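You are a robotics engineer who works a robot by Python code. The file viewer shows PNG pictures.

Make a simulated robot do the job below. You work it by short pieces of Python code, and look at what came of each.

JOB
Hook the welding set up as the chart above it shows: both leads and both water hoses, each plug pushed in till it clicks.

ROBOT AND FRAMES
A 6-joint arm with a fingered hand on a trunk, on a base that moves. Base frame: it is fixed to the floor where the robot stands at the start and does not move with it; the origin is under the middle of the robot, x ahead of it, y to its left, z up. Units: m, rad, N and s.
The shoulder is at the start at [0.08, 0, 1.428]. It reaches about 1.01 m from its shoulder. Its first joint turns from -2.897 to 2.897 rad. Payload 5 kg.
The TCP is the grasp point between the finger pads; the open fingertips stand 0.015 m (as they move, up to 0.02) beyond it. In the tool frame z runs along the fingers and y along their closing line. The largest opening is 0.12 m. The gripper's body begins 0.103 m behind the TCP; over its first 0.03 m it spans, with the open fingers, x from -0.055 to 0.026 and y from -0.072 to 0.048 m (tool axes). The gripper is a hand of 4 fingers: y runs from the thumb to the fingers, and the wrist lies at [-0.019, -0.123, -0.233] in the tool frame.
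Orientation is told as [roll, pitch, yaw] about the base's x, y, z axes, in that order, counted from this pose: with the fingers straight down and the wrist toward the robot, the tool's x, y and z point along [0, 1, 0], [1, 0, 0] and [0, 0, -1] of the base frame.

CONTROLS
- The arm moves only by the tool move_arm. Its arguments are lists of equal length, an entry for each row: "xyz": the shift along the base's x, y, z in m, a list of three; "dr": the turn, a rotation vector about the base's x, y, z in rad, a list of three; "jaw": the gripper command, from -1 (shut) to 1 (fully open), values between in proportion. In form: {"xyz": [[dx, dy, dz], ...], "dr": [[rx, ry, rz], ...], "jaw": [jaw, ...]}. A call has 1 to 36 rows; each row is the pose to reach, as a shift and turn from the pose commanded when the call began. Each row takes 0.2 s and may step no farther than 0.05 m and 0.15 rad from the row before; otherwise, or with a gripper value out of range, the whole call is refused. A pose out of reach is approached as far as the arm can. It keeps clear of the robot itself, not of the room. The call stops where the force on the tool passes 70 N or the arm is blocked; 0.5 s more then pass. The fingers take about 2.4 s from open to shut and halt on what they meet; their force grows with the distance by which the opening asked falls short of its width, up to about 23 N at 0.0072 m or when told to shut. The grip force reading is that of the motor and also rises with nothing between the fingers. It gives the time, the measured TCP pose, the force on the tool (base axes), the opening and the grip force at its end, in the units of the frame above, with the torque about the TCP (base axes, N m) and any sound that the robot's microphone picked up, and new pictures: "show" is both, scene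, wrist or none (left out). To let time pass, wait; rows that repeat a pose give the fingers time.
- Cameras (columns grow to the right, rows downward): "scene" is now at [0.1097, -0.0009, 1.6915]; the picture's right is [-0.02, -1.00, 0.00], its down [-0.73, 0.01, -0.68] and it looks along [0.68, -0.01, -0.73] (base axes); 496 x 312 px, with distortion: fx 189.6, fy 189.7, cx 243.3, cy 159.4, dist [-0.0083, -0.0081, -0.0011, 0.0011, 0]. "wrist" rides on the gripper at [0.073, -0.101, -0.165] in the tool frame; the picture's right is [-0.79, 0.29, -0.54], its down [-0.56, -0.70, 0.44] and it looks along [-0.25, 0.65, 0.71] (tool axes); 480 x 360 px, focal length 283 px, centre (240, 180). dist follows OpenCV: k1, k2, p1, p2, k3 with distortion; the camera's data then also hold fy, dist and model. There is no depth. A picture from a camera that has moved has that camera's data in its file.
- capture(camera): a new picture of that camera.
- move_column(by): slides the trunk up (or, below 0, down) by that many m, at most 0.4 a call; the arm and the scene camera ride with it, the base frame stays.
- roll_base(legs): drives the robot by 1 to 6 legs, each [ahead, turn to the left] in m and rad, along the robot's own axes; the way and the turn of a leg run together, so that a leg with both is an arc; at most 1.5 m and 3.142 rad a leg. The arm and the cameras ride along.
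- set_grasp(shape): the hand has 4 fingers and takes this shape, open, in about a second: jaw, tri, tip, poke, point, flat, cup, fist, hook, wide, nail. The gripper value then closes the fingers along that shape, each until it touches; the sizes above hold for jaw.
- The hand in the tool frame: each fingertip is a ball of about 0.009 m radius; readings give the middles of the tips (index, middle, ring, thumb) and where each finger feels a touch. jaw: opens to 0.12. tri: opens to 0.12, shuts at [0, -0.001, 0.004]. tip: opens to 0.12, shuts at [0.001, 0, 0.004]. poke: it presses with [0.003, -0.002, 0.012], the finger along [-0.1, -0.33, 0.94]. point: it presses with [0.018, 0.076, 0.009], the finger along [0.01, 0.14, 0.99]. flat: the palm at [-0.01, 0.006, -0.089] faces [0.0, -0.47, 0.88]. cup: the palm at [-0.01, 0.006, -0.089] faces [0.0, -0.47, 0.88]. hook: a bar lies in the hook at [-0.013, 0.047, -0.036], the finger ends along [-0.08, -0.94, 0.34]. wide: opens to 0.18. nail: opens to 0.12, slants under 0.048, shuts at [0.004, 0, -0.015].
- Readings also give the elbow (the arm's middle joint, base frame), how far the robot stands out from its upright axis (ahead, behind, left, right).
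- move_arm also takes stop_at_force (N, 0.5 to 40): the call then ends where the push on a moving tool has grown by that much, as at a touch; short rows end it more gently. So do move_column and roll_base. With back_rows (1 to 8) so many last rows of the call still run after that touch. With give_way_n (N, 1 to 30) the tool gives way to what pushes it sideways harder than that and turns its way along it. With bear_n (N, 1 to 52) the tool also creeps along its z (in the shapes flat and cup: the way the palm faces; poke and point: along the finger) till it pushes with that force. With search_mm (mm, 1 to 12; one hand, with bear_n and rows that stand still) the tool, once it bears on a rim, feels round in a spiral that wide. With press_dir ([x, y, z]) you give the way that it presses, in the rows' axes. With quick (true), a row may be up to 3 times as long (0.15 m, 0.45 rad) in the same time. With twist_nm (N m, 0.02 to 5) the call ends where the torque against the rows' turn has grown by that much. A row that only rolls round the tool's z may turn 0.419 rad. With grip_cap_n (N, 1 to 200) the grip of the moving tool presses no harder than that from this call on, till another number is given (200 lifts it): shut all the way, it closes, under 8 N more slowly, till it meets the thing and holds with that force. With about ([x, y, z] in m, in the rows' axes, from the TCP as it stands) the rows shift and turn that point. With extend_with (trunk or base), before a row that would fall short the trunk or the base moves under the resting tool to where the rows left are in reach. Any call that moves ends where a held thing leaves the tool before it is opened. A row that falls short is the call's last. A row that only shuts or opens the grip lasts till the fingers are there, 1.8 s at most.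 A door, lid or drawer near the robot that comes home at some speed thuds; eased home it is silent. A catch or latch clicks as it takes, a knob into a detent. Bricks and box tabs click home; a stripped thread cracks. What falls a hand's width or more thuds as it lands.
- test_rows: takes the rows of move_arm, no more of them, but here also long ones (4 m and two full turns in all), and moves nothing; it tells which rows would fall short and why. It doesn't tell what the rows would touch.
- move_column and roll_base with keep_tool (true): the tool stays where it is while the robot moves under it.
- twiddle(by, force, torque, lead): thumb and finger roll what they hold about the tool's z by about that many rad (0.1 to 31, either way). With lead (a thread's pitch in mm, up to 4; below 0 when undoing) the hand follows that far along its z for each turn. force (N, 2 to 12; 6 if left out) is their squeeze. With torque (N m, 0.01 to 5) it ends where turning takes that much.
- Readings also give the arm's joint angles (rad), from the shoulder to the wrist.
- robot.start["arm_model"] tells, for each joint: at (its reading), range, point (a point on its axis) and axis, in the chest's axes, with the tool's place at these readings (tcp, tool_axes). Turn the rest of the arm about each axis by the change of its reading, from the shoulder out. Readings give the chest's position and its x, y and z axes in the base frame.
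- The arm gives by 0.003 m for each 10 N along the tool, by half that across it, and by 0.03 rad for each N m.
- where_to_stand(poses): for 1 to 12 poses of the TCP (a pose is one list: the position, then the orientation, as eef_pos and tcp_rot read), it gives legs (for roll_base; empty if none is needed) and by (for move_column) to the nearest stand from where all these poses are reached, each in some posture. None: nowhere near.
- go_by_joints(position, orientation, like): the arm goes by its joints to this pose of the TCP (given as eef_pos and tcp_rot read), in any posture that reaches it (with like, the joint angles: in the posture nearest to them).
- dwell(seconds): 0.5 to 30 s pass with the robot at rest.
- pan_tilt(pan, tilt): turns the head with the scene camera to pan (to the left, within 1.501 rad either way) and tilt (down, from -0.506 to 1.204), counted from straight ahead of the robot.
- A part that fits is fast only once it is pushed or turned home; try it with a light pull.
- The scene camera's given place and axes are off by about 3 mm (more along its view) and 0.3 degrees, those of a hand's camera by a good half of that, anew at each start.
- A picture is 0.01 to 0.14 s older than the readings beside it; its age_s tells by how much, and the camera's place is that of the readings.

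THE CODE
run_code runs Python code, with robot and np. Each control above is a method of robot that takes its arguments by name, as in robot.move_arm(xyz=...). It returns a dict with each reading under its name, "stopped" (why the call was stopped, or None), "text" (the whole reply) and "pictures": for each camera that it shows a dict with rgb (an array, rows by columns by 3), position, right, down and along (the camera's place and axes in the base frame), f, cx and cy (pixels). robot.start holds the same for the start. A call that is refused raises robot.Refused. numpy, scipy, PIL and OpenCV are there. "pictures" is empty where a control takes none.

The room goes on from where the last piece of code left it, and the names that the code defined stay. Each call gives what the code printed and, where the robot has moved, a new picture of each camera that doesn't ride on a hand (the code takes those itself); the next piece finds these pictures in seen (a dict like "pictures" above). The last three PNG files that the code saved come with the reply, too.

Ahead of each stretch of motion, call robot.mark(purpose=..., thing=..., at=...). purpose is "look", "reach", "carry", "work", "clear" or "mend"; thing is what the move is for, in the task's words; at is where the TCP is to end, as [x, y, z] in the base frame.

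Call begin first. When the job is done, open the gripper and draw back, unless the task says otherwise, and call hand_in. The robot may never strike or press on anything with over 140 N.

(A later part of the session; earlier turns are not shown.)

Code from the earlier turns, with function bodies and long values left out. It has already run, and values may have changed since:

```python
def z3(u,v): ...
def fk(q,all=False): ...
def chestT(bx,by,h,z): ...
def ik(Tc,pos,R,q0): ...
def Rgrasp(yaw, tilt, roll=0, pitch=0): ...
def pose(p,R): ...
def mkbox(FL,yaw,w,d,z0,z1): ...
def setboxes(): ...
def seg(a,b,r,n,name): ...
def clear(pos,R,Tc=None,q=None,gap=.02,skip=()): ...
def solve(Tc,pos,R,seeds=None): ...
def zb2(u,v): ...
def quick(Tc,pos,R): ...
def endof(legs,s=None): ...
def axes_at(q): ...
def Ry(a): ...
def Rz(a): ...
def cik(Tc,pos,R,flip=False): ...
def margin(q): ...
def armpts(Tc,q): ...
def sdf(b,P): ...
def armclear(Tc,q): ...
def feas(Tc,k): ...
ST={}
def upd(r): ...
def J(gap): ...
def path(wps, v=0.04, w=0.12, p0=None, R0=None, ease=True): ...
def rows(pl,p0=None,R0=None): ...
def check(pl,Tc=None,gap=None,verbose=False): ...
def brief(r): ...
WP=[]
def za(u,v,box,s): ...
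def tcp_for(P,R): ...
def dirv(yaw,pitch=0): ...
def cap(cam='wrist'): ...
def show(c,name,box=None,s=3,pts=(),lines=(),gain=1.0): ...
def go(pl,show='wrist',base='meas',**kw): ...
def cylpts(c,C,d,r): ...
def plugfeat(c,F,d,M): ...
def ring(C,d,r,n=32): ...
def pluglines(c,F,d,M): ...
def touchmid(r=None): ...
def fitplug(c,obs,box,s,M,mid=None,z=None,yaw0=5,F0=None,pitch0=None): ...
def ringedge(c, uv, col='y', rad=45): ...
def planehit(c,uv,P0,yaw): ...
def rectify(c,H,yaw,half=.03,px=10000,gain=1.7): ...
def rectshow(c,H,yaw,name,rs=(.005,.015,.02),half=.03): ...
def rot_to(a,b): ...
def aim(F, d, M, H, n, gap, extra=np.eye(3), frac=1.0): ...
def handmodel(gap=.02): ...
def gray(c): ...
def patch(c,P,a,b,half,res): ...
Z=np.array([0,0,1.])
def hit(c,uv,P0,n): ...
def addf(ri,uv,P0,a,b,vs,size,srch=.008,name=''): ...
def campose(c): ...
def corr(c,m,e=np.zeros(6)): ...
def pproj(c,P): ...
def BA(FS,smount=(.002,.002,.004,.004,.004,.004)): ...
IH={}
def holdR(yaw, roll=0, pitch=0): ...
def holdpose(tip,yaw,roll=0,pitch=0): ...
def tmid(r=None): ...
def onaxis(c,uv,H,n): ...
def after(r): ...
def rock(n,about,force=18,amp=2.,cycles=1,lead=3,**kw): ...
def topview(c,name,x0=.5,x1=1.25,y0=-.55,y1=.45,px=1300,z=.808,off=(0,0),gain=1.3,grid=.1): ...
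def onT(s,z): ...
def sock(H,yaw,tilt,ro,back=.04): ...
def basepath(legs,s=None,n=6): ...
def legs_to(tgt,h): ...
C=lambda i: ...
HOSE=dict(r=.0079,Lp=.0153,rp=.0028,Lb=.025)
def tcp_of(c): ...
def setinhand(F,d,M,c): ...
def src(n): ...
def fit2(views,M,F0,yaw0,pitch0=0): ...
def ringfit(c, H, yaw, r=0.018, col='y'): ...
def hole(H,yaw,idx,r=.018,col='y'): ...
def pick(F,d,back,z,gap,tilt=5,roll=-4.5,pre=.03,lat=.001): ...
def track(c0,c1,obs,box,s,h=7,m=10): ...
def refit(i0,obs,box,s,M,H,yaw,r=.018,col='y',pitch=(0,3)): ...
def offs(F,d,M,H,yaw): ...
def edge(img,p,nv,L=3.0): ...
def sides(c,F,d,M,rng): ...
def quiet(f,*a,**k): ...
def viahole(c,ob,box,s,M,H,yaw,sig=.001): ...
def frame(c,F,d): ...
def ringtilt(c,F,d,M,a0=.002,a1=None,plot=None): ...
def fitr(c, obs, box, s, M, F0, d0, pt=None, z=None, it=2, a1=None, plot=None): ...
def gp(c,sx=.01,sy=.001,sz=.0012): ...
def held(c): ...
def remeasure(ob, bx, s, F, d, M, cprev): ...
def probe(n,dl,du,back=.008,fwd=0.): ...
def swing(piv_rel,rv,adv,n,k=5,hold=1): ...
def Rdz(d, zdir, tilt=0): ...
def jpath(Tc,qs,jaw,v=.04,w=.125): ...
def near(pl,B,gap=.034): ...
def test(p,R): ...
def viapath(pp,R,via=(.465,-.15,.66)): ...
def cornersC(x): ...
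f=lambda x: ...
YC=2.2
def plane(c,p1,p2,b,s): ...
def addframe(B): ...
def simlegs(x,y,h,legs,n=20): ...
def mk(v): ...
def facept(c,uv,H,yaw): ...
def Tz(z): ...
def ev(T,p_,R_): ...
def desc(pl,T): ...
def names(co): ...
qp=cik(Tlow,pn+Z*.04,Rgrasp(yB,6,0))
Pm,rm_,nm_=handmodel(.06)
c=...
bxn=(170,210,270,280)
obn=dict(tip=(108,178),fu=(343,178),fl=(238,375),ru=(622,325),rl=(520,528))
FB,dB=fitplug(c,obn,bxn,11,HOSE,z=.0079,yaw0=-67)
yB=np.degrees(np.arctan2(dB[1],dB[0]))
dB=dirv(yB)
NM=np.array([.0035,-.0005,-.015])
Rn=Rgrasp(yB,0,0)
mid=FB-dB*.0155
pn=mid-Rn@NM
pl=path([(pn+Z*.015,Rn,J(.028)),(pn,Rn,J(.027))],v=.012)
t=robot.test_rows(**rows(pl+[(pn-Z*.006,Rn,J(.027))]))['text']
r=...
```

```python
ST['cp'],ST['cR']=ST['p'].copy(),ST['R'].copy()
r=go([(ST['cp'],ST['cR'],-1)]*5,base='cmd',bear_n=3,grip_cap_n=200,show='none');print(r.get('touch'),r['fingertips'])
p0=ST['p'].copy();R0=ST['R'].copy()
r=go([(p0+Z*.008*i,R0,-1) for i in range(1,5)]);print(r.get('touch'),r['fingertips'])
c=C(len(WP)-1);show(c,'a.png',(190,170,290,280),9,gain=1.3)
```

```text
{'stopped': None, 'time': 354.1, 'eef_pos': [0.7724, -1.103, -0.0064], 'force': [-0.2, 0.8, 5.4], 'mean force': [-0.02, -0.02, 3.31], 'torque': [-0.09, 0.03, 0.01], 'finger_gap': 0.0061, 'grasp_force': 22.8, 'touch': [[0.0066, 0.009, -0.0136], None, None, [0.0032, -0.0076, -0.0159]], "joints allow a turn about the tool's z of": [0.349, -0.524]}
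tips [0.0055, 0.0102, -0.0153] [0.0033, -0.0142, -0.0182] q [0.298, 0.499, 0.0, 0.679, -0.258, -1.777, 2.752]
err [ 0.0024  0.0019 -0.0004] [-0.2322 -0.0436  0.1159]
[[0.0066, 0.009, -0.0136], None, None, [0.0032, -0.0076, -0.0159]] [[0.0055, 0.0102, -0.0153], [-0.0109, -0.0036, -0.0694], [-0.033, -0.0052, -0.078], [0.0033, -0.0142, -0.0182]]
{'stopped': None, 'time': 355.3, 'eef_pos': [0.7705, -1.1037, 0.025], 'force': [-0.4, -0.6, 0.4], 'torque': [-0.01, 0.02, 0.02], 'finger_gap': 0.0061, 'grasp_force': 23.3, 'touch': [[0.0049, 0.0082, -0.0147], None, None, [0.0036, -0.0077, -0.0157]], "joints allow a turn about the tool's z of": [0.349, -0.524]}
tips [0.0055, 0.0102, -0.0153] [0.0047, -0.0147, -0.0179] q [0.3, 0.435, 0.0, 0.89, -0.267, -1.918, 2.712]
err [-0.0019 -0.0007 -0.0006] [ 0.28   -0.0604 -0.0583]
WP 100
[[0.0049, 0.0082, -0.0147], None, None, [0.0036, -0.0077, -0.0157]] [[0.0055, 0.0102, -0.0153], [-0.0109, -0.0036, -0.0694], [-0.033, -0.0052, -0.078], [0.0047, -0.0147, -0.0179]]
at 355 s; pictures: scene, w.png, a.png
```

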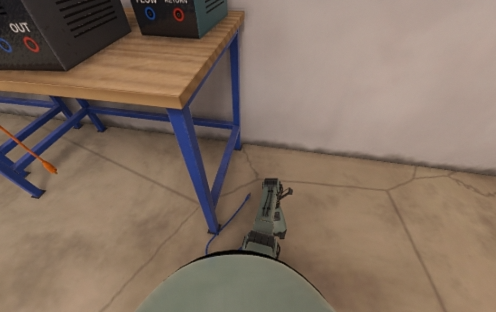

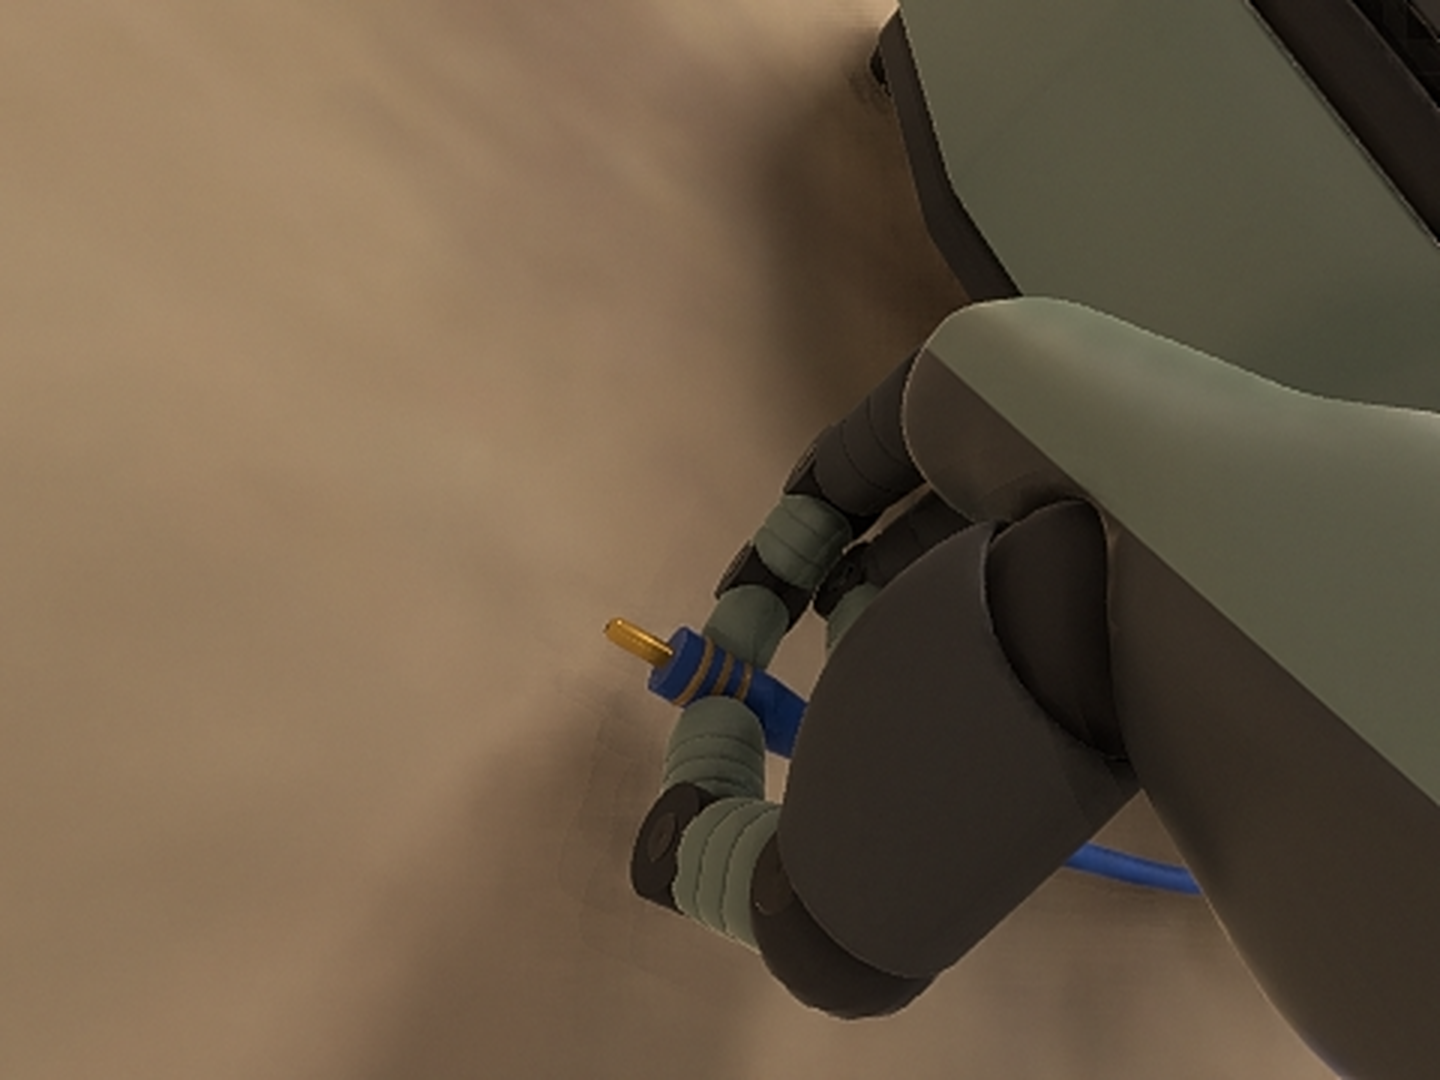

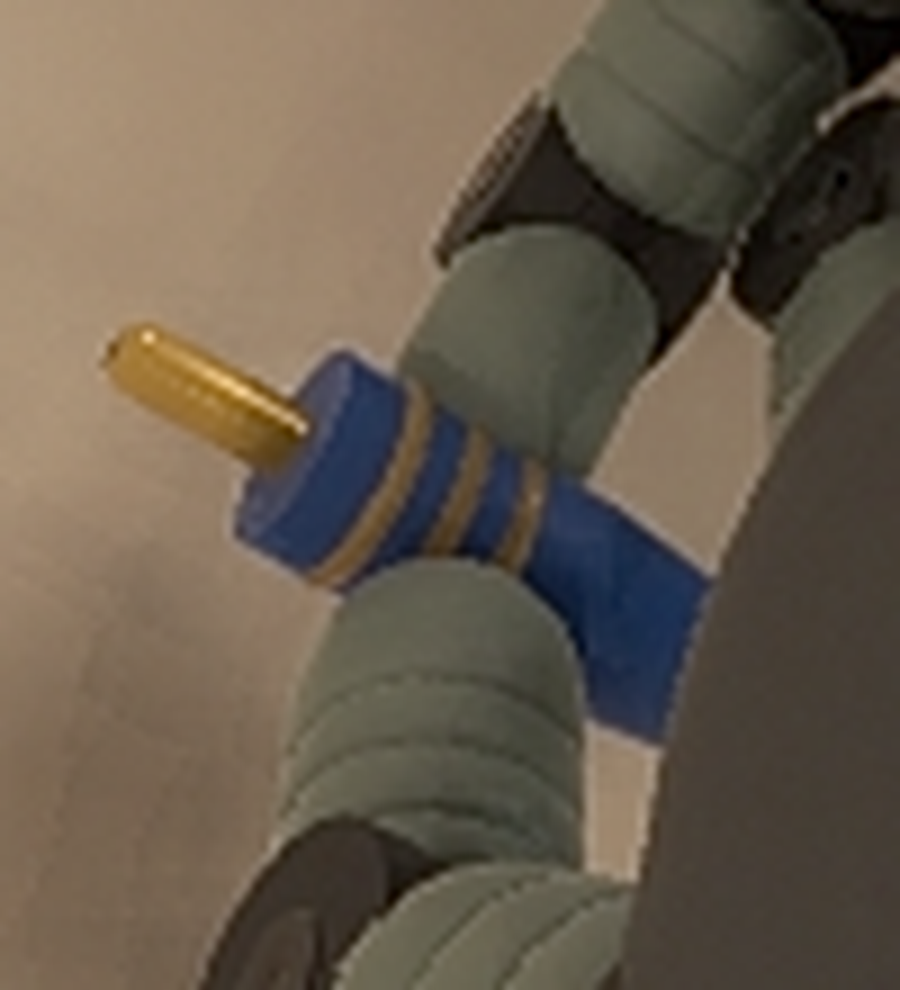

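```python
IH.update(F=np.array([.020,0,-.0145]),d=np.array([1.,0,0]),M=HOSE)
NM=np.array([.004,0,-.0148])
def atmid(m,R_): return np.array(m)-R_@NM
def K(m,yaw,roll,pit): R_=holdR(yaw,roll,pit);return atmid(m,R_),R_
for cz,m,y,ro,pt in [(.732,(.81,-1.17,.075),-62,0,22),(.732,(.83,-1.21,.10),-60,3,36),(.852,(.83,-1.21,.22),-60,3,36),(.852,(.84,-1.26,.25),-58,8,54),(.852,(.84,-1.28,.29),-56,14,66),(1.05,(.84,-1.28,.49),-56,14,66),(1.05,(.82,-1.29,.52),-54,22,82)]:
    p_,R_=K(m,y,ro,pt);print(cz,end=' ');desc([(p_,R_,-1)],Tz(cz))
```

```text
0.732 [ 0.811 -1.172  0.06 ] yaw  -62 pitch  22 m 0.18 (0.156, 'fore', 'leg') w 0.60 [ 0.28  0.41  0.    0.96 -0.58 -1.83  2.8 ]
0.732 [ 0.833 -1.214  0.086] yaw  -60 pitch  36 m 0.14 (0.158, 'fore', 'leg') w 0.58 [ 0.28  0.35  0.    1.06 -0.78 -1.72  2.86]
0.852 [ 0.833 -1.214  0.206] yaw  -60 pitch  36 m 0.14 (0.158, 'fore', 'leg') w 0.58 [ 0.28  0.35  0.    1.06 -0.78 -1.72  2.86]
0.852 [ 0.847 -1.267  0.238] yaw  -58 pitch  54 m 0.02 (0.169, 'fore', 'leg') w 0.54 [ 0.31  0.24  0.    1.15 -1.03 -1.52  2.98]
0.852 [ 0.849 -1.288  0.281] yaw  -56 pitch  66 m -0.03 (0.178, 'fore', 'leg') w 0.50 [ 0.34  0.12  0.    1.31 -1.21 -1.35  3.03]
1.05 [ 0.849 -1.288  0.481] yaw  -56 pitch  66 m -0.03 (0.178, 'fore', 'leg') w 0.50 [ 0.34  0.12  0.    1.32 -1.21 -1.35  3.03]
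1.05 [ 0.832 -1.297  0.514] yaw  -54 pitch  82 m -0.00 (0.196, 'fore', 'leg') w 0.43 [ 0.39 -0.02  0.    1.38 -1.53 -1.11 -3.  ]
at 355 s; pictures: none, as the robot has not moved
```

```python
for cz,m,y,ro,pt in [(.732,(.815,-1.165,.07),-60,2,21),(.732,(.85,-1.20,.10),-55,6,36),(.852,(.87,-1.24,.255),-52,14,54),(.852,(.87,-1.26,.29),-50,22,66),(1.05,(.87,-1.26,.52),-48,30,82)]:
    p_,R_=K(m,y,ro,pt);print(cz,end=' ');desc([(p_,R_,-1)],Tz(cz))
```

```text
0.732 [ 0.816 -1.166  0.055] yaw  -60 pitch  21 m 0.21 (0.156, 'fore', 'leg') w 0.59 [ 0.27  0.39  0.    1.   -0.57 -1.8   2.77]
0.732 [ 0.854 -1.204  0.086] yaw  -55 pitch  36 m 0.21 (0.152, 'fore', 'leg') w 0.57 [ 0.26  0.32  0.    1.11 -0.78 -1.64  2.79]
0.852 [ 0.879 -1.245  0.243] yaw  -52 pitch  54 m 0.12 (0.164, 'fore', 'leg') w 0.52 [ 0.3   0.19  0.    1.26 -1.01 -1.36  2.88]
0.852 [ 0.881 -1.265  0.281] yaw  -50 pitch  66 m 0.05 (0.184, 'fore', 'leg') w 0.47 [ 0.36  0.06  0.    1.39 -1.18 -1.11  2.96]
1.05 [ 0.884 -1.264  0.514] yaw  -48 pitch  82 m 0.01 (0.201, 'fore', 'leg') w 0.43 [ 0.41 -0.02  0.    1.38 -1.57 -0.85 -2.99]
at 355 s; pictures: none, as the robot has not moved
```

```python
for cz in (.732,.79):
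  for m,y,ro,pt in [((.84,-1.19,.11),-57,3,33),((.87,-1.23,.2),-54,8,50),((.88,-1.25,.3),-52,14,64),((.88,-1.25,.4),-50,20,75),((.88,-1.25,.5),-48,24,83)]:
    p_,R_=K(m,y,ro,pt);print(cz,end=' ');desc([(p_,R_,-1)],Tz(cz))
```

```text
0.732 [ 0.843 -1.194  0.095] yaw  -57 pitch  33 m 0.22 (0.149, 'fore', 'leg') w 0.59 [ 0.25  0.35  0.    1.1  -0.75 -1.75  2.78]
0.732 [ 0.877 -1.236  0.188] yaw  -54 pitch  50 m 0.28 (0.154, 'fore', 'leg') w 0.56 [ 0.27  0.26  0.    1.38 -0.98 -1.64  2.73]
0.732 [ 0.89  -1.257  0.29 ] yaw  -52 pitch  64 m 0.36 (0.161, 'fore', 'leg') w 0.52 [ 0.29  0.17  0.    1.66 -1.12 -1.5   2.64]
0.732 [ 0.892 -1.256  0.393] yaw  -50 pitch  75 m 0.47 (0.166, 'fore', 'leg') w 0.48 [ 0.3   0.11  0.    1.9  -1.17 -1.35  2.53]
0.732 [ 0.893 -1.256  0.494] yaw  -48 pitch  83 m 0.47 (0.176, 'fore', 'leg') w 0.46 [ 0.33  0.12  0.    2.1  -1.14 -1.24  2.36]
0.79 [ 0.843 -1.194  0.095] yaw  -57 pitch  33 m 0.07 (0.149, 'fore', 'leg') w 0.59 [ 0.25  0.42  0.    0.81 -0.73 -1.59  2.93]
0.79 [ 0.877 -1.236  0.188] yaw  -54 pitch  50 m 0.13 (0.154, 'fore', 'leg') w 0.56 [ 0.27  0.28  0.    1.18 -0.97 -1.54  2.88]
0.79 [ 0.89  -1.257  0.29 ] yaw  -52 pitch  64 m 0.21 (0.161, 'fore', 'leg') w 0.52 [ 0.29  0.16  0.    1.5  -1.14 -1.43  2.79]
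0.79 [ 0.892 -1.256  0.393] yaw  -50 pitch  75 m 0.31 (0.166, 'fore', 'leg') w 0.48 [ 0.3   0.07  0.    1.77 -1.21 -1.29  2.69]
0.79 [ 0.893 -1.256  0.494] yaw  -48 pitch  83 m 0.47 (0.176, 'fore', 'leg') w 0.46 [ 0.33  0.06  0.    1.99 -1.2  -1.17  2.53]
at 355 s; pictures: none, as the robot has not moved
```

```python
robot.mark(purpose='mend',thing='blue hose, lifted from the floor',at=[.86,-1.26,1.1])
r=robot.move_column(by=.045);after(r);print(r.get('touch'))
wp=[K(m,y,ro,pt)+(-1,) for m,y,ro,pt in [((.80,-1.15,.115),-61,1,27),((.84,-1.21,.2),-57,5,47),((.86,-1.24,.3),-54,9,62),((.865,-1.25,.4),-52,12,74),((.865,-1.25,.5),-50,14,82)]]
pl=path(wp,v=.022,w=.08);check(pl)
t=robot.test_rows(**rows(pl))['text'];print(t)
if 'every row' in t:
    r=go(pl);print(r.get('touch'),r['fingertips'])
    c=C(len(WP)-1);show(c,'a.png',(190,170,290,280),9,gain=1.3)
```

```text
{'stopped': None, 'time': 356.4, 'eef_pos': [0.7706, -1.104, 0.0692], 'force': [-0.8, -0.4, -1.9], 'torque': [-0.03, -0.02, -0.02], 'finger_gap': 0.0058, 'grasp_force': 23.3, 'touch': [[0.0053, 0.0071, -0.0139], None, None, [0.0033, -0.0082, -0.0165]]}
tips [0.0055, 0.0102, -0.0153] [0.0035, -0.0142, -0.0176] q [0.3, 0.435, 0.0, 0.888, -0.267, -1.916, 2.712]
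[[0.0053, 0.0071, -0.0139], None, None, [0.0033, -0.0082, -0.0165]]
rows 28 joint margin 0.10 at 0 clear (0.13, 'fore', 'leg') at 6 max dq 0.06 end q [ 0.27  0.15  0.    1.93 -1.34 -1.42  2.55]
every row is in reach
fingertips at the last pose, as now bent (base frame): [[0.859, -1.258, 0.502], [0.822, -1.214, 0.493], [0.814, -1.205, 0.472], [0.872, -1.237, 0.501]]
{'stopped': None, 'time': 362.5, 'eef_pos': [0.8773, -1.2589, 0.4955], 'force': [0.1, 0.4, -0.7], 'torque': [-0.05, -0.05, 0.0], 'finger_gap': 0.0061, 'grasp_force': 23.1, 'touch': [[0.0037, 0.0071, -0.0128], None, None, [0.0034, -0.0076, -0.0154]], "joints allow a turn about the tool's z of": [0.873, -1.745]}
tips [0.0053, 0.0096, -0.0151] [0.0045, -0.0153, -0.0169] q [0.269, 0.147, 0.0, 1.937, -1.333, -1.424, 2.543]
err [ 0.0008 -0.0007  0.0015] [ 0.2553 -0.1677 -0.0338]
WP 101
[[0.0037, 0.0071, -0.0128], None, None, [0.0034, -0.0076, -0.0154]] [[0.0053, 0.0096, -0.0151], [-0.0109, -0.0036, -0.0694], [-0.033, -0.0052, -0.078], [0.0045, -0.0153, -0.0169]]
at 363 s; pictures: scene, w.png, a.png
```

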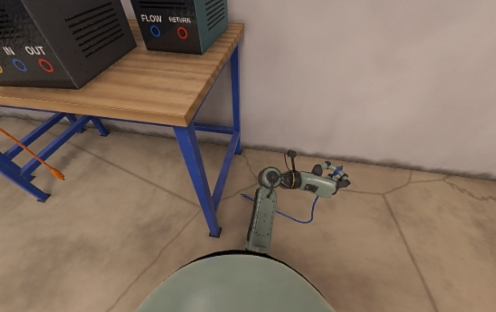

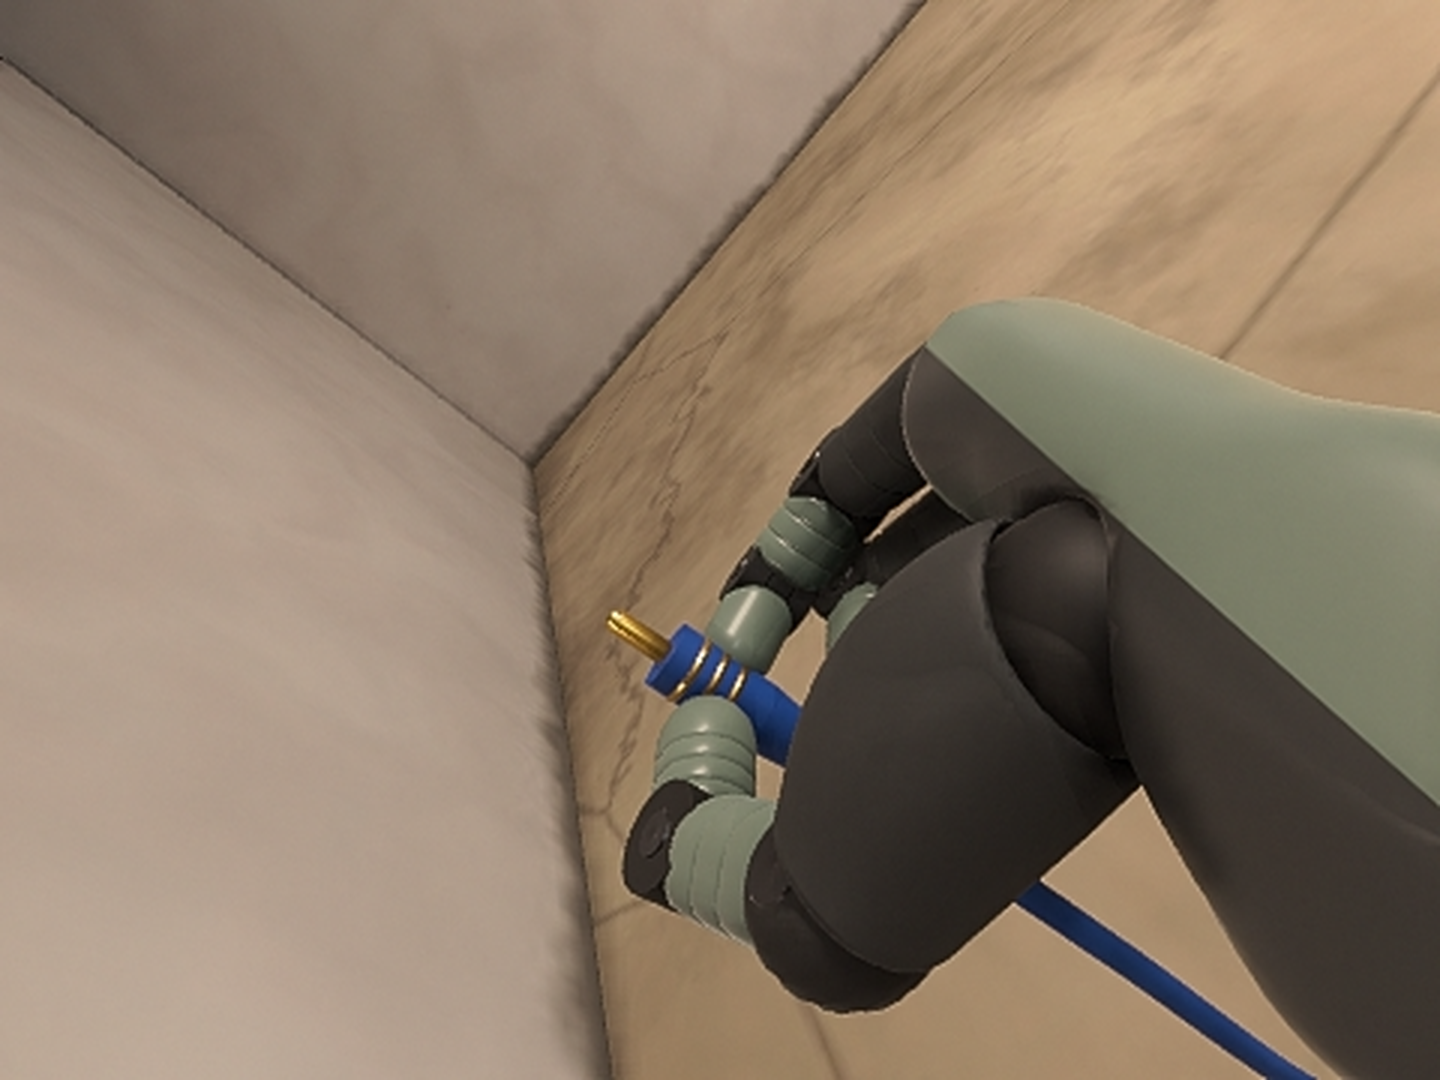

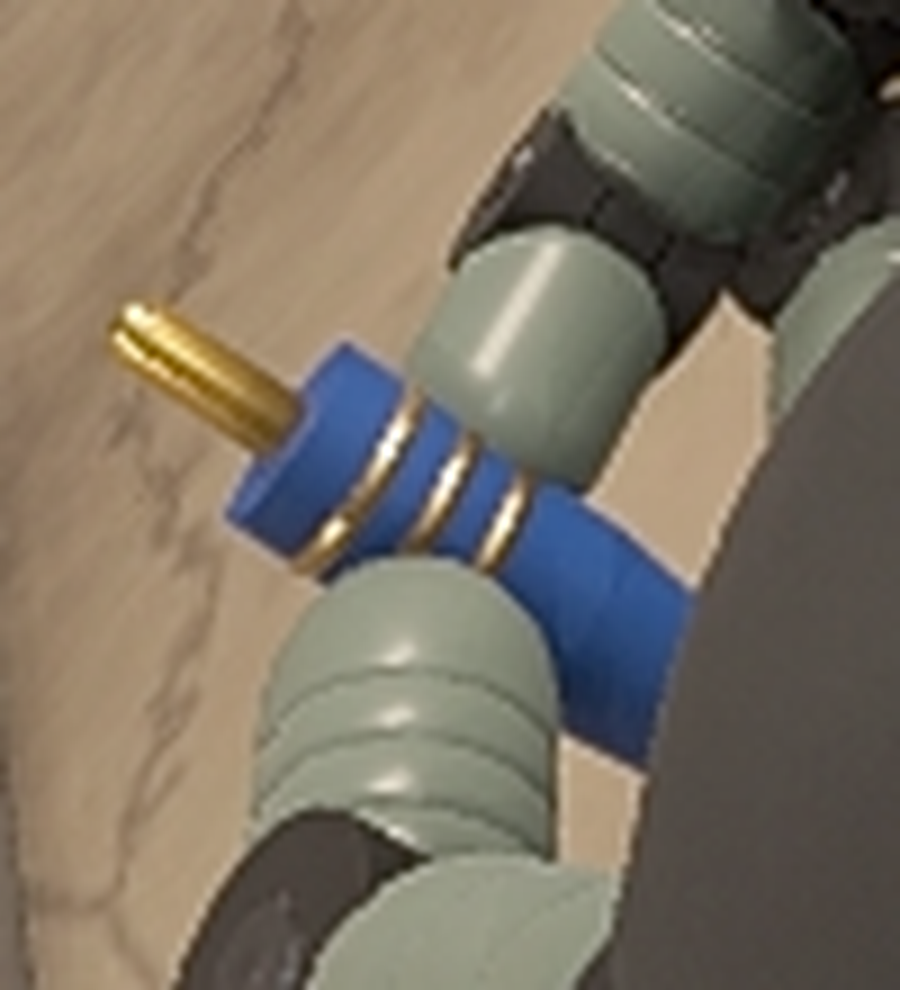

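```python
def V(m,az,y=0,pt=88): R_=Rdz(dirv(y,pt),dirv(az));return atmid(m,R_),R_
Tu=Tz(1.39)
keysT=[V((.85,-1.17,1.10),0,0,86),V((.81,-1.07,1.09),48),V((.71,-.98,1.08),95,250,84),V((.605,-.89,1.08),117,260,80),V((.58,-.75,1.08),120,240,84)]
keysF=[V((.65,-.67,1.05),102,20,76),K((.745,-.63,.96),15,78,52),K((.80,-.612,.905),9,58,28)]
desc([k+(-1,) for k in keysT+keysF+[K((.88,-.6,.865),YC,42,6),K((.948,-.597,.857),YC,40,0)]],Tu)
r=robot.move_column(by=.25);after(r);print(r.get('touch'))
if not r['stopped']:
    r=robot.move_column(by=1.39-r['chest position'][2]);after(r);print(r.get('touch'))
    pl=path([k+(-1,) for k in keysT],v=.022,w=.1);check(pl)
    print(robot.test_rows(**rows(pl[::2]+[pl[-1]]))['text'])
    cap('wrist');c=C(len(WP)-1);show(c,'a.png',(190,170,290,280),9,gain=1.3)
```

```text
[ 0.864 -1.17   1.095] yaw    0 pitch  86 m 0.36 (0.292, 'fore', 'table') w 0.36 [ 0.33 -0.2   0.    2.2  -0.98 -0.78  2.38]
[ 0.82  -1.059  1.086] yaw    0 pitch  88 m 0.33 (0.345, 'fore', 'table') w 0.31 [ 0.77 -0.3   0.    2.23  1.08 -0.75  0.61]
[ 0.709 -0.965  1.077] yaw -110 pitch  84 m 0.46 (0.28, 'curl', 'table') w 0.36 [ 0.87 -0.17  0.    2.    1.67 -1.55  0.28]
[ 0.598 -0.876  1.078] yaw -100 pitch  80 m 0.29 (0.227, 'palm', 'table') w 0.33 [ 0.66 -0.28  0.    2.04  1.78 -1.72  0.22]
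[ 0.573 -0.737  1.077] yaw -120 pitch  84 m 0.42 (0.209, 'middle', 'feed') w 0.32 [ 0.13 -0.34  0.    2.14  1.6  -1.26  0.17]
[ 0.646 -0.656  1.046] yaw   20 pitch  76 m 0.39 (0.111, 'index', 'feed') w 0.34 [-0.21 -0.27  0.    2.18  0.94 -0.8   0.87]
[ 0.741 -0.616  0.955] yaw   15 pitch  52 m 0.67 (0.078, 'thumb', 'feed') w 0.44 [-0.25 -0.03  0.    1.9   0.6  -0.93  1.39]
[ 0.798 -0.6    0.896] yaw    9 pitch  28 m 0.66 (0.058, 'knuck', 'table') w 0.53 [-0.38  0.21  0.    1.73  0.09 -1.35  2.02]
[ 0.877 -0.59   0.854] yaw    2 pitch   6 m 0.41 (0.034, 'knuck', 'table') w 0.70 [-0.36  0.65  0.    1.08  0.01 -1.59  2.2 ]
Traceback (most recent call last):
  File "code212", line 6, in <module>
    desc([k+(-1,) for k in keysT+keysF+[K((.88,-.6,.865),YC,42,6),K((.948,-.597,.857),YC,40,0)]],Tu)
    ~~~~^^^^^^^^^^^^^^^^^^^^^^^^^^^^^^^^^^^^^^^^^^^^^^^^^^^^^^^^^^^^^^^^^^^^^^^^^^^^^^^^^^^^^^^^^^^^
  File "code196", line 5, in desc
    print(p_.round(3),'yaw %4.0f pitch %3.0f'%(np.degrees(np.arctan2(d_[1],d_[0])),np.degrees(np.arcsin(d_[2]))),'m %.2f'%margin(q),clear(p_,R_,T,q)[0],'w %.2f'%np.linalg.norm(w[:2]-T[:2,3]),q.round(2))
                                                                                                                                                                                               ^^^^^^^
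AttributeError: 'NoneType' object has no attribute 'round'
at 363 s; pictures: none, as the robot has not moved
```

```python
r=robot.move_column(by=.25);after(r);print(r.get('touch'))
if not r['stopped']:
    r=robot.move_column(by=1.36-r['chest position'][2]);after(r);print(r.get('touch'))
    keysT=[V((.85,-1.17,1.08),0,0,86),V((.82,-1.07,1.075),48),V((.715,-.98,1.07),95,250,84),V((.605,-.89,1.07),117,260,80),V((.58,-.75,1.07),120,240,84)]
    pl=path([k+(-1,) for k in keysT],v=.022,w=.1);check(pl)
    print(robot.test_rows(**rows(pl[::2]+[pl[-1]]))['text'])
    cap('wrist');c=C(len(WP)-1);show(c,'a.png',(190,170,290,280),9,gain=1.3)
```

```text
{'stopped': None, 'time': 366.8, 'eef_pos': [0.8765, -1.2578, 0.7426], 'force': [-0.2, 0.3, -0.1], 'torque': [-0.01, -0.04, 0.05], 'finger_gap': 0.0058, 'grasp_force': 22.9, 'touch': [[0.0041, 0.0056, -0.0128], None, None, [0.0035, -0.0077, -0.0156]]}
tips [0.0053, 0.0096, -0.0151] [0.0037, -0.0153, -0.0157] q [0.267, 0.147, 0.0, 1.936, -1.335, -1.424, 2.546]
[[0.0041, 0.0056, -0.0128], None, None, [0.0035, -0.0077, -0.0156]]

{'stopped': None, 'time': 371.4, 'eef_pos': [0.8772, -1.2569, 1.0776], 'force': [0.2, 0.3, -1.8], 'torque': [-0.03, -0.03, 0.01], 'finger_gap': 0.0053, 'grasp_force': 22.8, 'touch': [[0.005, 0.0063, -0.0118], None, None, [0.0032, -0.0086, -0.015]]}
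tips [0.0078, 0.0099, -0.0153] [0.0012, -0.0139, -0.0172] q [0.267, 0.148, 0.0, 1.937, -1.333, -1.424, 2.543]
[[0.005, 0.0063, -0.0118], None, None, [0.0032, -0.0086, -0.015]]
rows 38 joint margin 0.27 at 11 clear (0.203, 'palm', 'table') at 35 max dq 0.33 end q [ 0.13 -0.33  0.    2.2   1.58 -1.25  0.24]
would fall short: row 17, 18, 19, 20 (row 17: the arm would meet the robot's body; short by 0.025 m and 0.017 rad; the last pose is in reach with the trunk moved by -0.1 m; with extend_with the robot looks for a place from which the rows are in reach)
fingertips at the last pose, as now bent (base frame): [[0.588, -0.747, 1.076], [0.605, -0.798, 1.053], [0.609, -0.805, 1.03], [0.569, -0.76, 1.066]]
WP 102
at 372 s; pictures: scene, a.png
```

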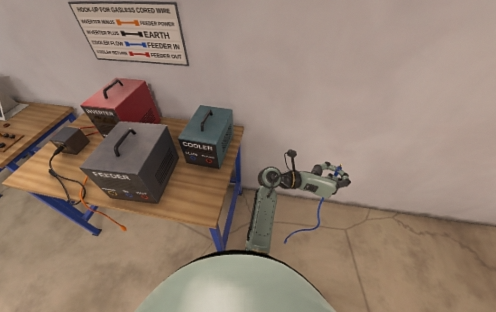

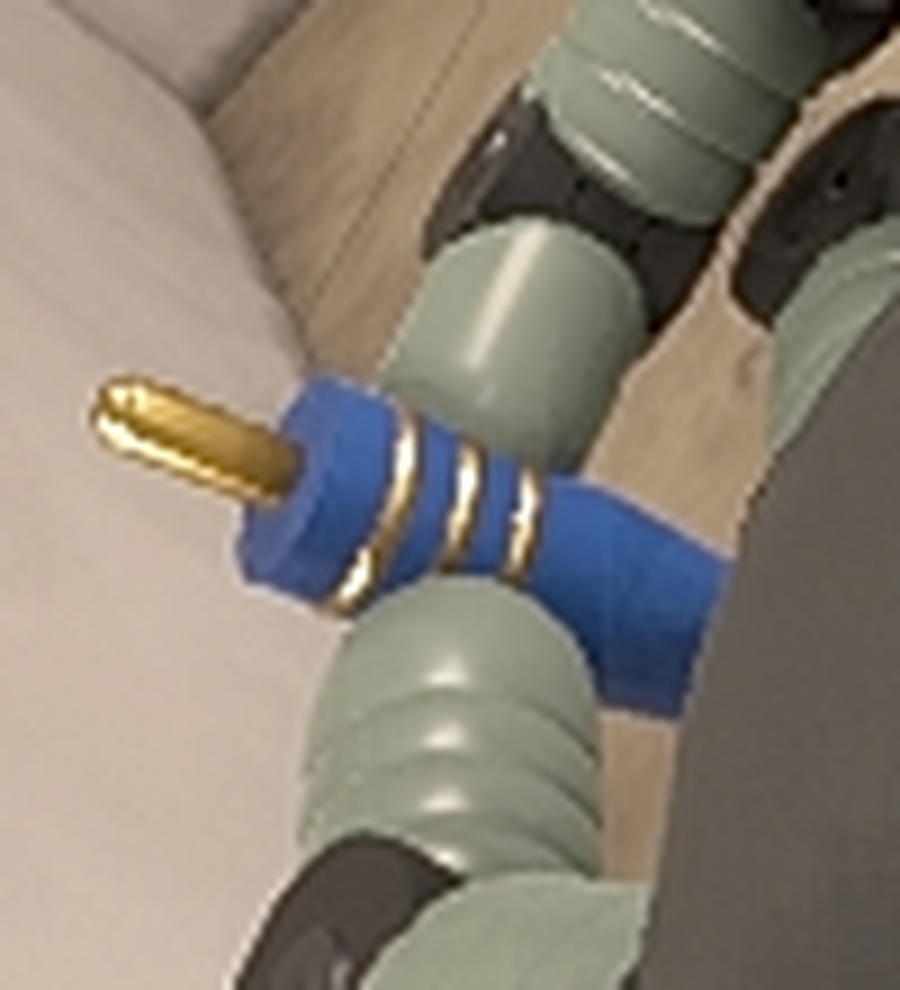

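```python
def elb(T,q):
    _,Js=fk(q,True);return Js[3]
for i in (26,28,30,32,34,37):
    q=cik(ST['Tc'],pl[i][0],pl[i][1]);print(i,q.round(2),elb(ST['Tc'],q).round(3))
Tu=ST['Tc'].copy()
for z in (1.15,1.22):
    ks=[V((.85,-1.17,1.09),0,0,86),V((.82,-1.07,1.11),48),V((.72,-.98,z-.01),97,250,84),V((.61,-.89,z),120,260,82),V((.59,-.75,z),126,240,84),V((.61,-.66,z-.03),118,240,88),V((.67,-.64,1.06),104,20,76)]
    for p_,R_ in ks:
        q=cik(Tu,p_,R_);print(z,p_.round(2),q.round(2),'m %.2f'%margin(q),elb(Tu,q).round(3))
```

```text
26 [ 0.82 -0.22  0.    2.08  1.74 -1.65  0.32] [ 0.046  0.037 -0.406]
28 [ 0.76 -0.26  0.    2.1   1.77 -1.7   0.3 ] [ 0.03   0.047 -0.403]
30 [ 0.65 -0.28  0.    2.11  1.78 -1.69  0.28] [ 0.019  0.046 -0.402]
32 [ 0.52 -0.32  0.    2.16  1.73 -1.59  0.25] [-0.     0.046 -0.398]
34 [ 0.35 -0.35  0.    2.19  1.66 -1.45  0.23] [-0.016  0.035 -0.396]
37 [ 0.13 -0.33  0.    2.2   1.58 -1.25  0.24] [-0.015  0.012 -0.397]
1.15 [ 0.86 -1.17  1.08] [ 0.33 -0.18  0.    2.25 -0.93 -0.82  2.31] m 0.31 [ 0.047  0.011 -0.407]
1.15 [ 0.83 -1.06  1.11] [ 0.75 -0.23  0.    2.34  0.92 -0.83  0.82] m 0.23 [ 0.04   0.037 -0.405]
1.15 [ 0.72 -0.96  1.14] [ 0.85 -0.07  0.    2.17  1.67 -1.53  0.55] m 0.39 [ 0.088 -0.009 -0.409]
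1.15 [ 0.6  -0.88  1.15] [ 0.65 -0.17  0.    2.28  1.8  -1.69  0.56] m 0.29 [ 0.056  0.018 -0.408]
1.15 [ 0.58 -0.74  1.15] [ 0.15 -0.17  0.    2.32  1.55 -1.37  0.52] m 0.25 [ 0.051  0.004 -0.408]
1.15 [ 0.6  -0.65  1.12] [-0.16 -0.16  0.    2.26  1.25 -1.02  0.6 ] m 0.31 [ 0.055 -0.004 -0.408]
1.15 [ 0.67 -0.63  1.06] [-0.25 -0.14  0.    2.19  0.85 -0.88  1.01] m 0.38 [ 0.061 -0.005 -0.408]
1.22 [ 0.86 -1.17  1.08] [ 0.33 -0.18  0.    2.25 -0.93 -0.82  2.31] m 0.31 [ 0.047  0.011 -0.407]
1.22 [ 0.83 -1.06  1.11] [ 0.75 -0.23  0.    2.34  0.92 -0.83  0.82] m 0.23 [ 0.04   0.037 -0.405]
1.22 [ 0.72 -0.96  1.21] [ 0.85  0.03  0.    2.3   1.66 -1.51  0.78] m 0.26 [ 0.114 -0.039 -0.406]
1.22 [ 0.6  -0.88  1.22] [ 0.65 -0.06  0.    2.41  1.83 -1.63  0.8 ] m 0.15 [ 0.091 -0.008 -0.409]
1.22 [ 0.58 -0.74  1.22] [ 0.15 -0.05  0.    2.45  1.5  -1.38  0.78] m 0.11 [ 0.098 -0.003 -0.408]
1.22 [ 0.6  -0.65  1.19] [-0.16 -0.05  0.    2.39  1.12 -1.11  0.85] m 0.17 [ 0.096  0.003 -0.409]
1.22 [ 0.67 -0.63  1.06] [-0.25 -0.14  0.    2.19  0.85 -0.88  1.01] m 0.38 [ 0.061 -0.005 -0.408]
at 372 s; pictures: none, as the robot has not moved
```

```python
z=1.15
ks=[V((.85,-1.17,1.09),0,0,86),V((.82,-1.07,1.11),48),V((.72,-.98,z-.01),97,250,84),V((.61,-.89,z),120,260,82),V((.59,-.76,z),126,240,84),V((.62,-.675,z-.03),118,240,88),V((.685,-.65,1.06),104,20,76)]
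qs=[np.array(ST['r']['joint angles'])]+[cik(Tu,p_,R_) for p_,R_ in ks]
pl=path([k+(-1,) for k in ks],v=.027,w=.115);check(pl)
def test(pl):
    k=int(np.ceil(len(pl)/35));t=robot.test_rows(**rows(pl[k-1::k]+[pl[-1]]))['text'];print(t.split('\n')[0]);return 'every row' in t
def golong(pl,**kw):
    n=int(np.ceil(len(pl)/36));m=int(np.ceil(len(pl)/n))
    for i in range(n):
        r=go(pl[i*m:(i+1)*m],base='meas' if i==0 else 'cmd',**({**kw,'show':'none'} if i<n-1 else kw))
        if r['stopped']: break
    return r
pl=path([k+(-1,) for k in ks[:4]],v=.025,w=.115);check(pl)
pl2=path([k+(-1,) for k in ks[4:]],p0=ks[3][0],R0=ks[3][1],v=.022,w=.1);check(pl2)
if len(pl)<=36 and test(pl+pl2):
    robot.mark(purpose='carry',thing='blue hose plug to the FLOW socket',at=[.88,-.59,.86])
    r=go(pl,show='none');print(r.get('touch'))
    if not r['stopped']:
        r=go(pl2,base='cmd');print(r.get('touch'))
        c=C(len(WP)-1);show(c,'a.png',(190,170,290,280),9,gain=1.3)
```

```text
rows 40 joint margin 0.21 at 11 clear (0.09, 'middle', 'feed') at 38 max dq 0.32 end q [-0.19 -0.12  0.    2.17  0.89 -0.92  0.97]
rows 28 joint margin 0.21 at 10 clear (0.241, 'fore', 'table') at 0 max dq 0.33 end q [ 0.65 -0.17  0.    2.28  1.8  -1.69  0.56]
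rows 17 joint margin 0.23 at 4 clear (0.09, 'middle', 'feed') at 15 max dq 0.09 end q [-0.19 -0.12  0.    2.17  0.89 -0.92  0.97]
every row is in reach
{'stopped': None, 'time': 381.9, 'eef_pos': [0.6025, -0.8778, 1.1487], 'force': [-0.4, 0.3, -0.5], 'torque': [0.01, 0.03, -0.01], 'finger_gap': 0.006, 'grasp_force': 23.1, 'touch': [[0.0064, 0.0074, -0.0135], None, None, [0.0048, -0.008, -0.0153]], "joints allow a turn about the tool's z of": [0.698, -1.92]}
tips [0.0061, 0.0104, -0.0153] [0.0046, -0.0151, -0.017] q [0.656, -0.164, 0.0, 2.279, 1.81, -1.686, 0.564]
err [-0.0001 -0.001   0.0011] [ 0.1387 -0.3107 -0.0949]
[[0.0064, 0.0074, -0.0135], None, None, [0.0048, -0.008, -0.0153]]
{'stopped': None, 'time': 385.7, 'eef_pos': [0.6814, -0.6373, 1.0565], 'force': [-0.2, -0.4, -0.5], 'torque': [0.03, -0.02, -0.01], 'finger_gap': 0.0059, 'grasp_force': 23.2, 'touch': [[0.006, 0.0066, -0.0123], None, None, [0.0038, -0.008, -0.0156]], "joints allow a turn about the tool's z of": [1.571, -3.142]}
tips [0.0079, 0.0092, -0.0156] [0.005, -0.0151, -0.0165] q [-0.185, -0.12, 0.0, 2.175, 0.901, -0.929, 0.967]
err [ 0.001  -0.0013  0.0007] [-0.0249 -0.246   0.0581]
WP 103
[[0.006, 0.0066, -0.0123], None, None, [0.0038, -0.008, -0.0156]]
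at 386 s; pictures: scene, w.png, a.png
```

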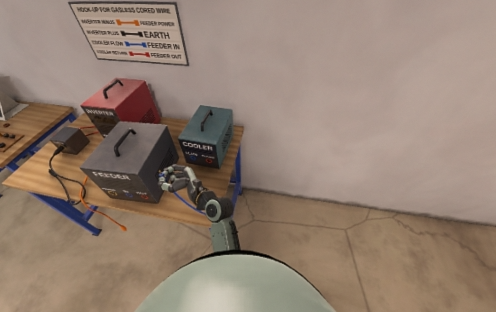

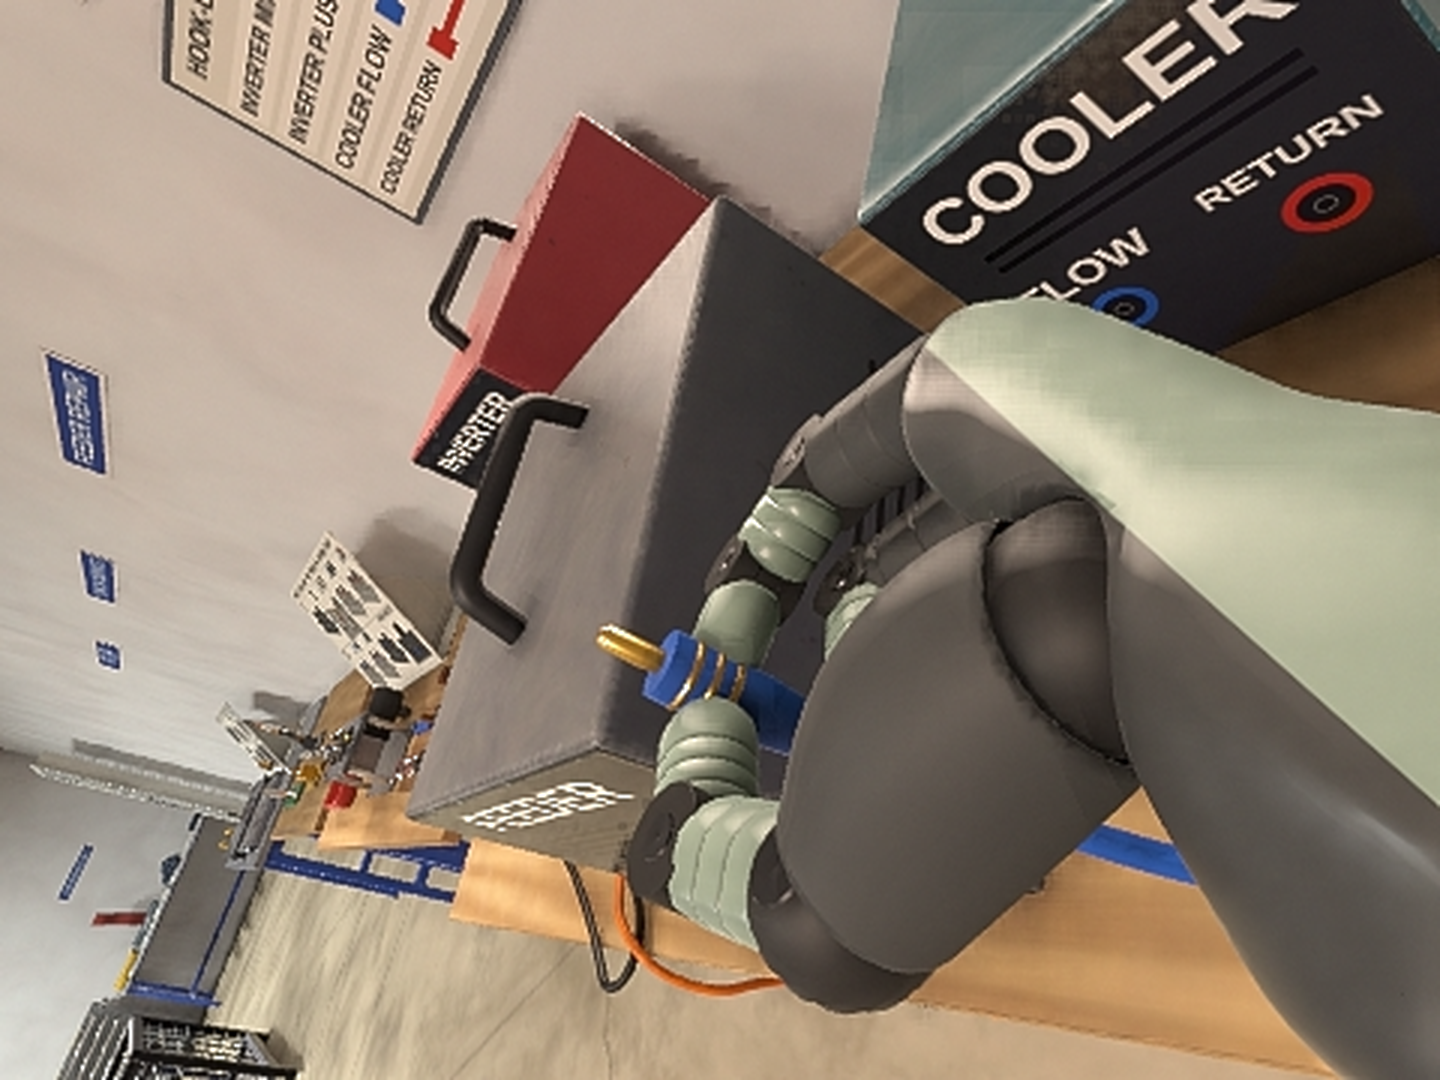

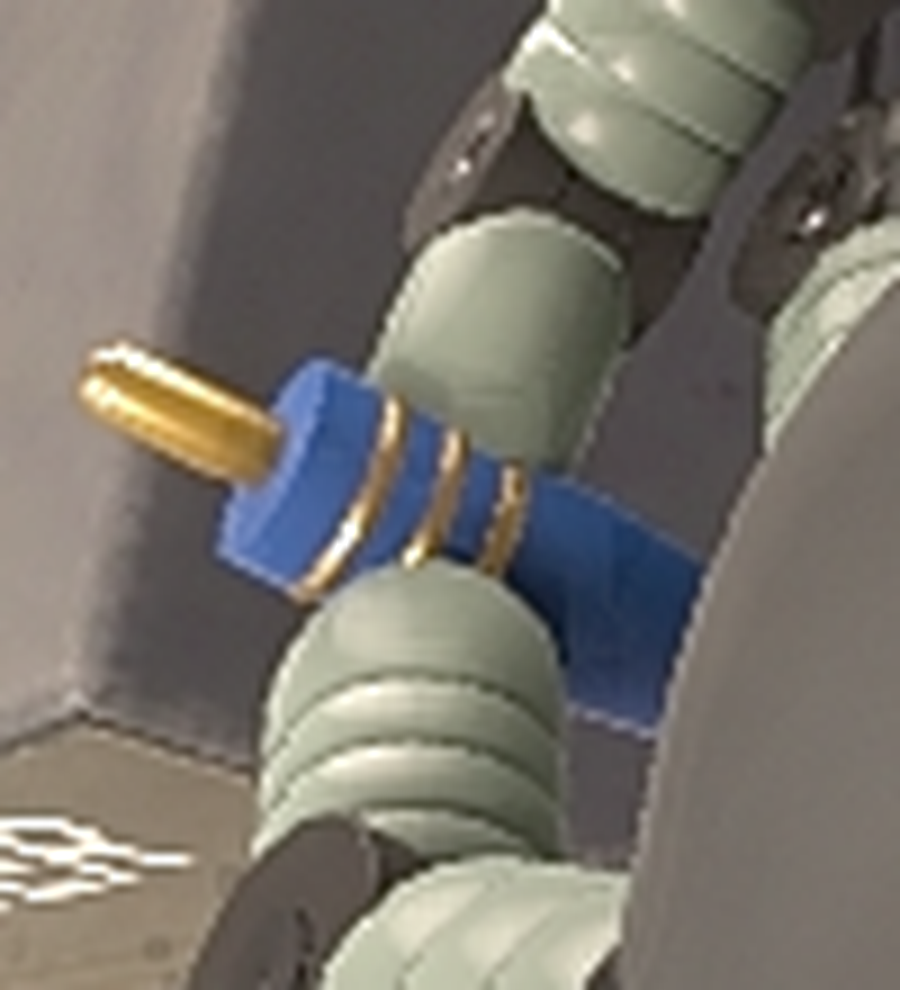

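```python
def handmodel_nail(gap=.02):
    H=seg([.005,gap/2+.004,-.015],[.010,.038,-.030],.010,4,'index')+seg([.010,.038,-.030],[.014,.047,-.052],.011,3,'knuck')+seg([.014,.047,-.052],[.014,.039,-.085],.012,3,'knuck')
    H+=seg([-.011,.039,-.085],[-.011,.036,-.042],.012,4,'curl')+seg([-.011,.036,-.042],[-.011,-.004,-.06],.012,4,'curl')
    H+=seg([-.035,.037,-.085],[-.035,.038,-.042],.012,4,'curl')+seg([-.035,.038,-.042],[-.033,-.008,-.062],.012,4,'curl')
    H+=seg([.004,-gap/2-.006,-.017],[.005,-gap/2-.038,-.028],.011,4,'thumb')+seg([.005,-gap/2-.038,-.028],[.008,-.055,-.062],.013,3,'thumb')+seg([.008,-.055,-.062],[.01,-.042,-.1],.019,3,'thumb')
    for x in (.012,-.015,-.043): H+=seg([x,.033,-.088],[x,-.045,-.13],.017,5,'palm')
    H+=seg([-.0195,-.06,-.15],[-.0195,-.1,-.2],.04,3,'flange')+[(np.array([-.0195,-.123,-.233]),.05,'wrist'),(np.array([.076,-.108,-.173]),.026,'cam')]+seg([.02,-.1,-.19],[.06,-.108,-.178],.012,3,'cam')
    return np.array([h[0] for h in H]),np.array([h[1] for h in H]),[h[2] for h in H]
handmodel_tri=handmodel;handmodel=handmodel_nail
hd=np.array([np.cos(.309),np.sin(.309),0]);Tn=ST['Tc'].copy();Tn[:3,3]+=hd*.075
kA=[K((.785,-.62,.97),10,70,52),K((.83,-.605,.90),6,45,26)]
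desc([k+(-1,) for k in kA+[K((.87,-.6,.872),YC,32,12),K((.91,-.597,.857),YC,28,0),K((.9475,-.597,.857),YC,28,0),K((.9475,-.597,.857),YC,28,10)]],Tn)
r=robot.roll_base(legs=[[.075,0]],stop_at_force=8);after(r);print(r['robot x, y, heading'],r.get('touch'))
if not r['stopped']:
    cap('wrist')
    pl=path([k+(-1,) for k in kA],v=.02,w=.09);check(pl)
    r=go(pl);print(r.get('touch'))
    c=C(len(WP)-1);show(c,'a.png',(190,170,290,280),9,gain=1.3)
```

```text
[ 0.784 -0.606  0.964] yaw   10 pitch  52 m 0.41 (0.09, 'thumb', 'feed') w 0.39 [-0.42 -0.12  0.    2.15  0.13 -1.02  1.84]
[ 0.83  -0.594  0.889] yaw    6 pitch  26 m 0.35 (0.06, 'thumb', 'feed') w 0.51 [-0.54  0.22  0.    1.87 -0.2  -1.66  2.23]
[ 0.868 -0.592  0.859] yaw    2 pitch  12 m 0.14 (0.052, 'thumb', 'feed') w 0.62 [-0.51  0.48  0.    1.48 -0.22 -1.87  2.29]
[ 0.906 -0.59   0.844] yaw    2 pitch   0 m 0.12 (0.028, 'palm', 'cool') w 0.71 [-0.43  0.7   0.    1.09 -0.13 -1.89  2.24]
[ 0.943 -0.59   0.844] yaw    2 pitch   0 m 0.21 (-0.009, 'palm', 'cool') w 0.73 [-0.39  0.8   0.    0.9  -0.13 -1.79  2.21]
[ 0.946 -0.59   0.843] yaw    2 pitch  10 m 0.26 (-0.004, 'knuck', 'cool') w 0.70 [-0.43  0.68  0.    1.1  -0.24 -1.74  2.25]

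{'stopped': None, 'time': 390.1, 'eef_pos': [0.7523, -0.6148, 1.0565], 'force': [1.0, -0.9, -0.4], 'torque': [-0.03, 0.01, 0.01], 'finger_gap': 0.0061, 'grasp_force': 22.5, 'touch': [[0.0063, 0.0061, -0.0113], None, None, [0.0051, -0.0085, -0.0162]]}
tips [0.0065, 0.0108, -0.0145] [0.0047, -0.0142, -0.0164] q [-0.185, -0.122, 0.0, 2.176, 0.897, -0.93, 0.97]
[0.3439, -1.0384, 0.319] [[0.0063, 0.0061, -0.0113], None, None, [0.0051, -0.0085, -0.0162]]
WP 104
rows 16 joint margin 0.35 at 15 clear (0.06, 'thumb', 'feed') at 15 max dq 0.14 end q [-0.54  0.22  0.    1.87 -0.2  -1.66  2.23]
{'stopped': None, 'time': 394.1, 'eef_pos': [0.8299, -0.5937, 0.8892], 'force': [-0.5, -0.6, -0.3], 'torque': [-0.06, -0.02, 0.01], 'finger_gap': 0.0061, 'grasp_force': 23.3, 'touch': [[0.0055, 0.0063, -0.0117], None, None, [0.0051, -0.0074, -0.016]], "joints allow a turn about the tool's z of": [0.873, -1.571]}
tips [0.0065, 0.0108, -0.0145] [0.0047, -0.0142, -0.0164] q [-0.541, 0.227, 0.0, 1.869, -0.201, -1.66, 2.225]
err [0.     0.0008 0.0004] [-0.3079 -0.2363  0.1253]
WP 105
[[0.0055, 0.0063, -0.0117], None, None, [0.0051, -0.0074, -0.016]]
at 394 s; pictures: scene, w.png, a.png
```

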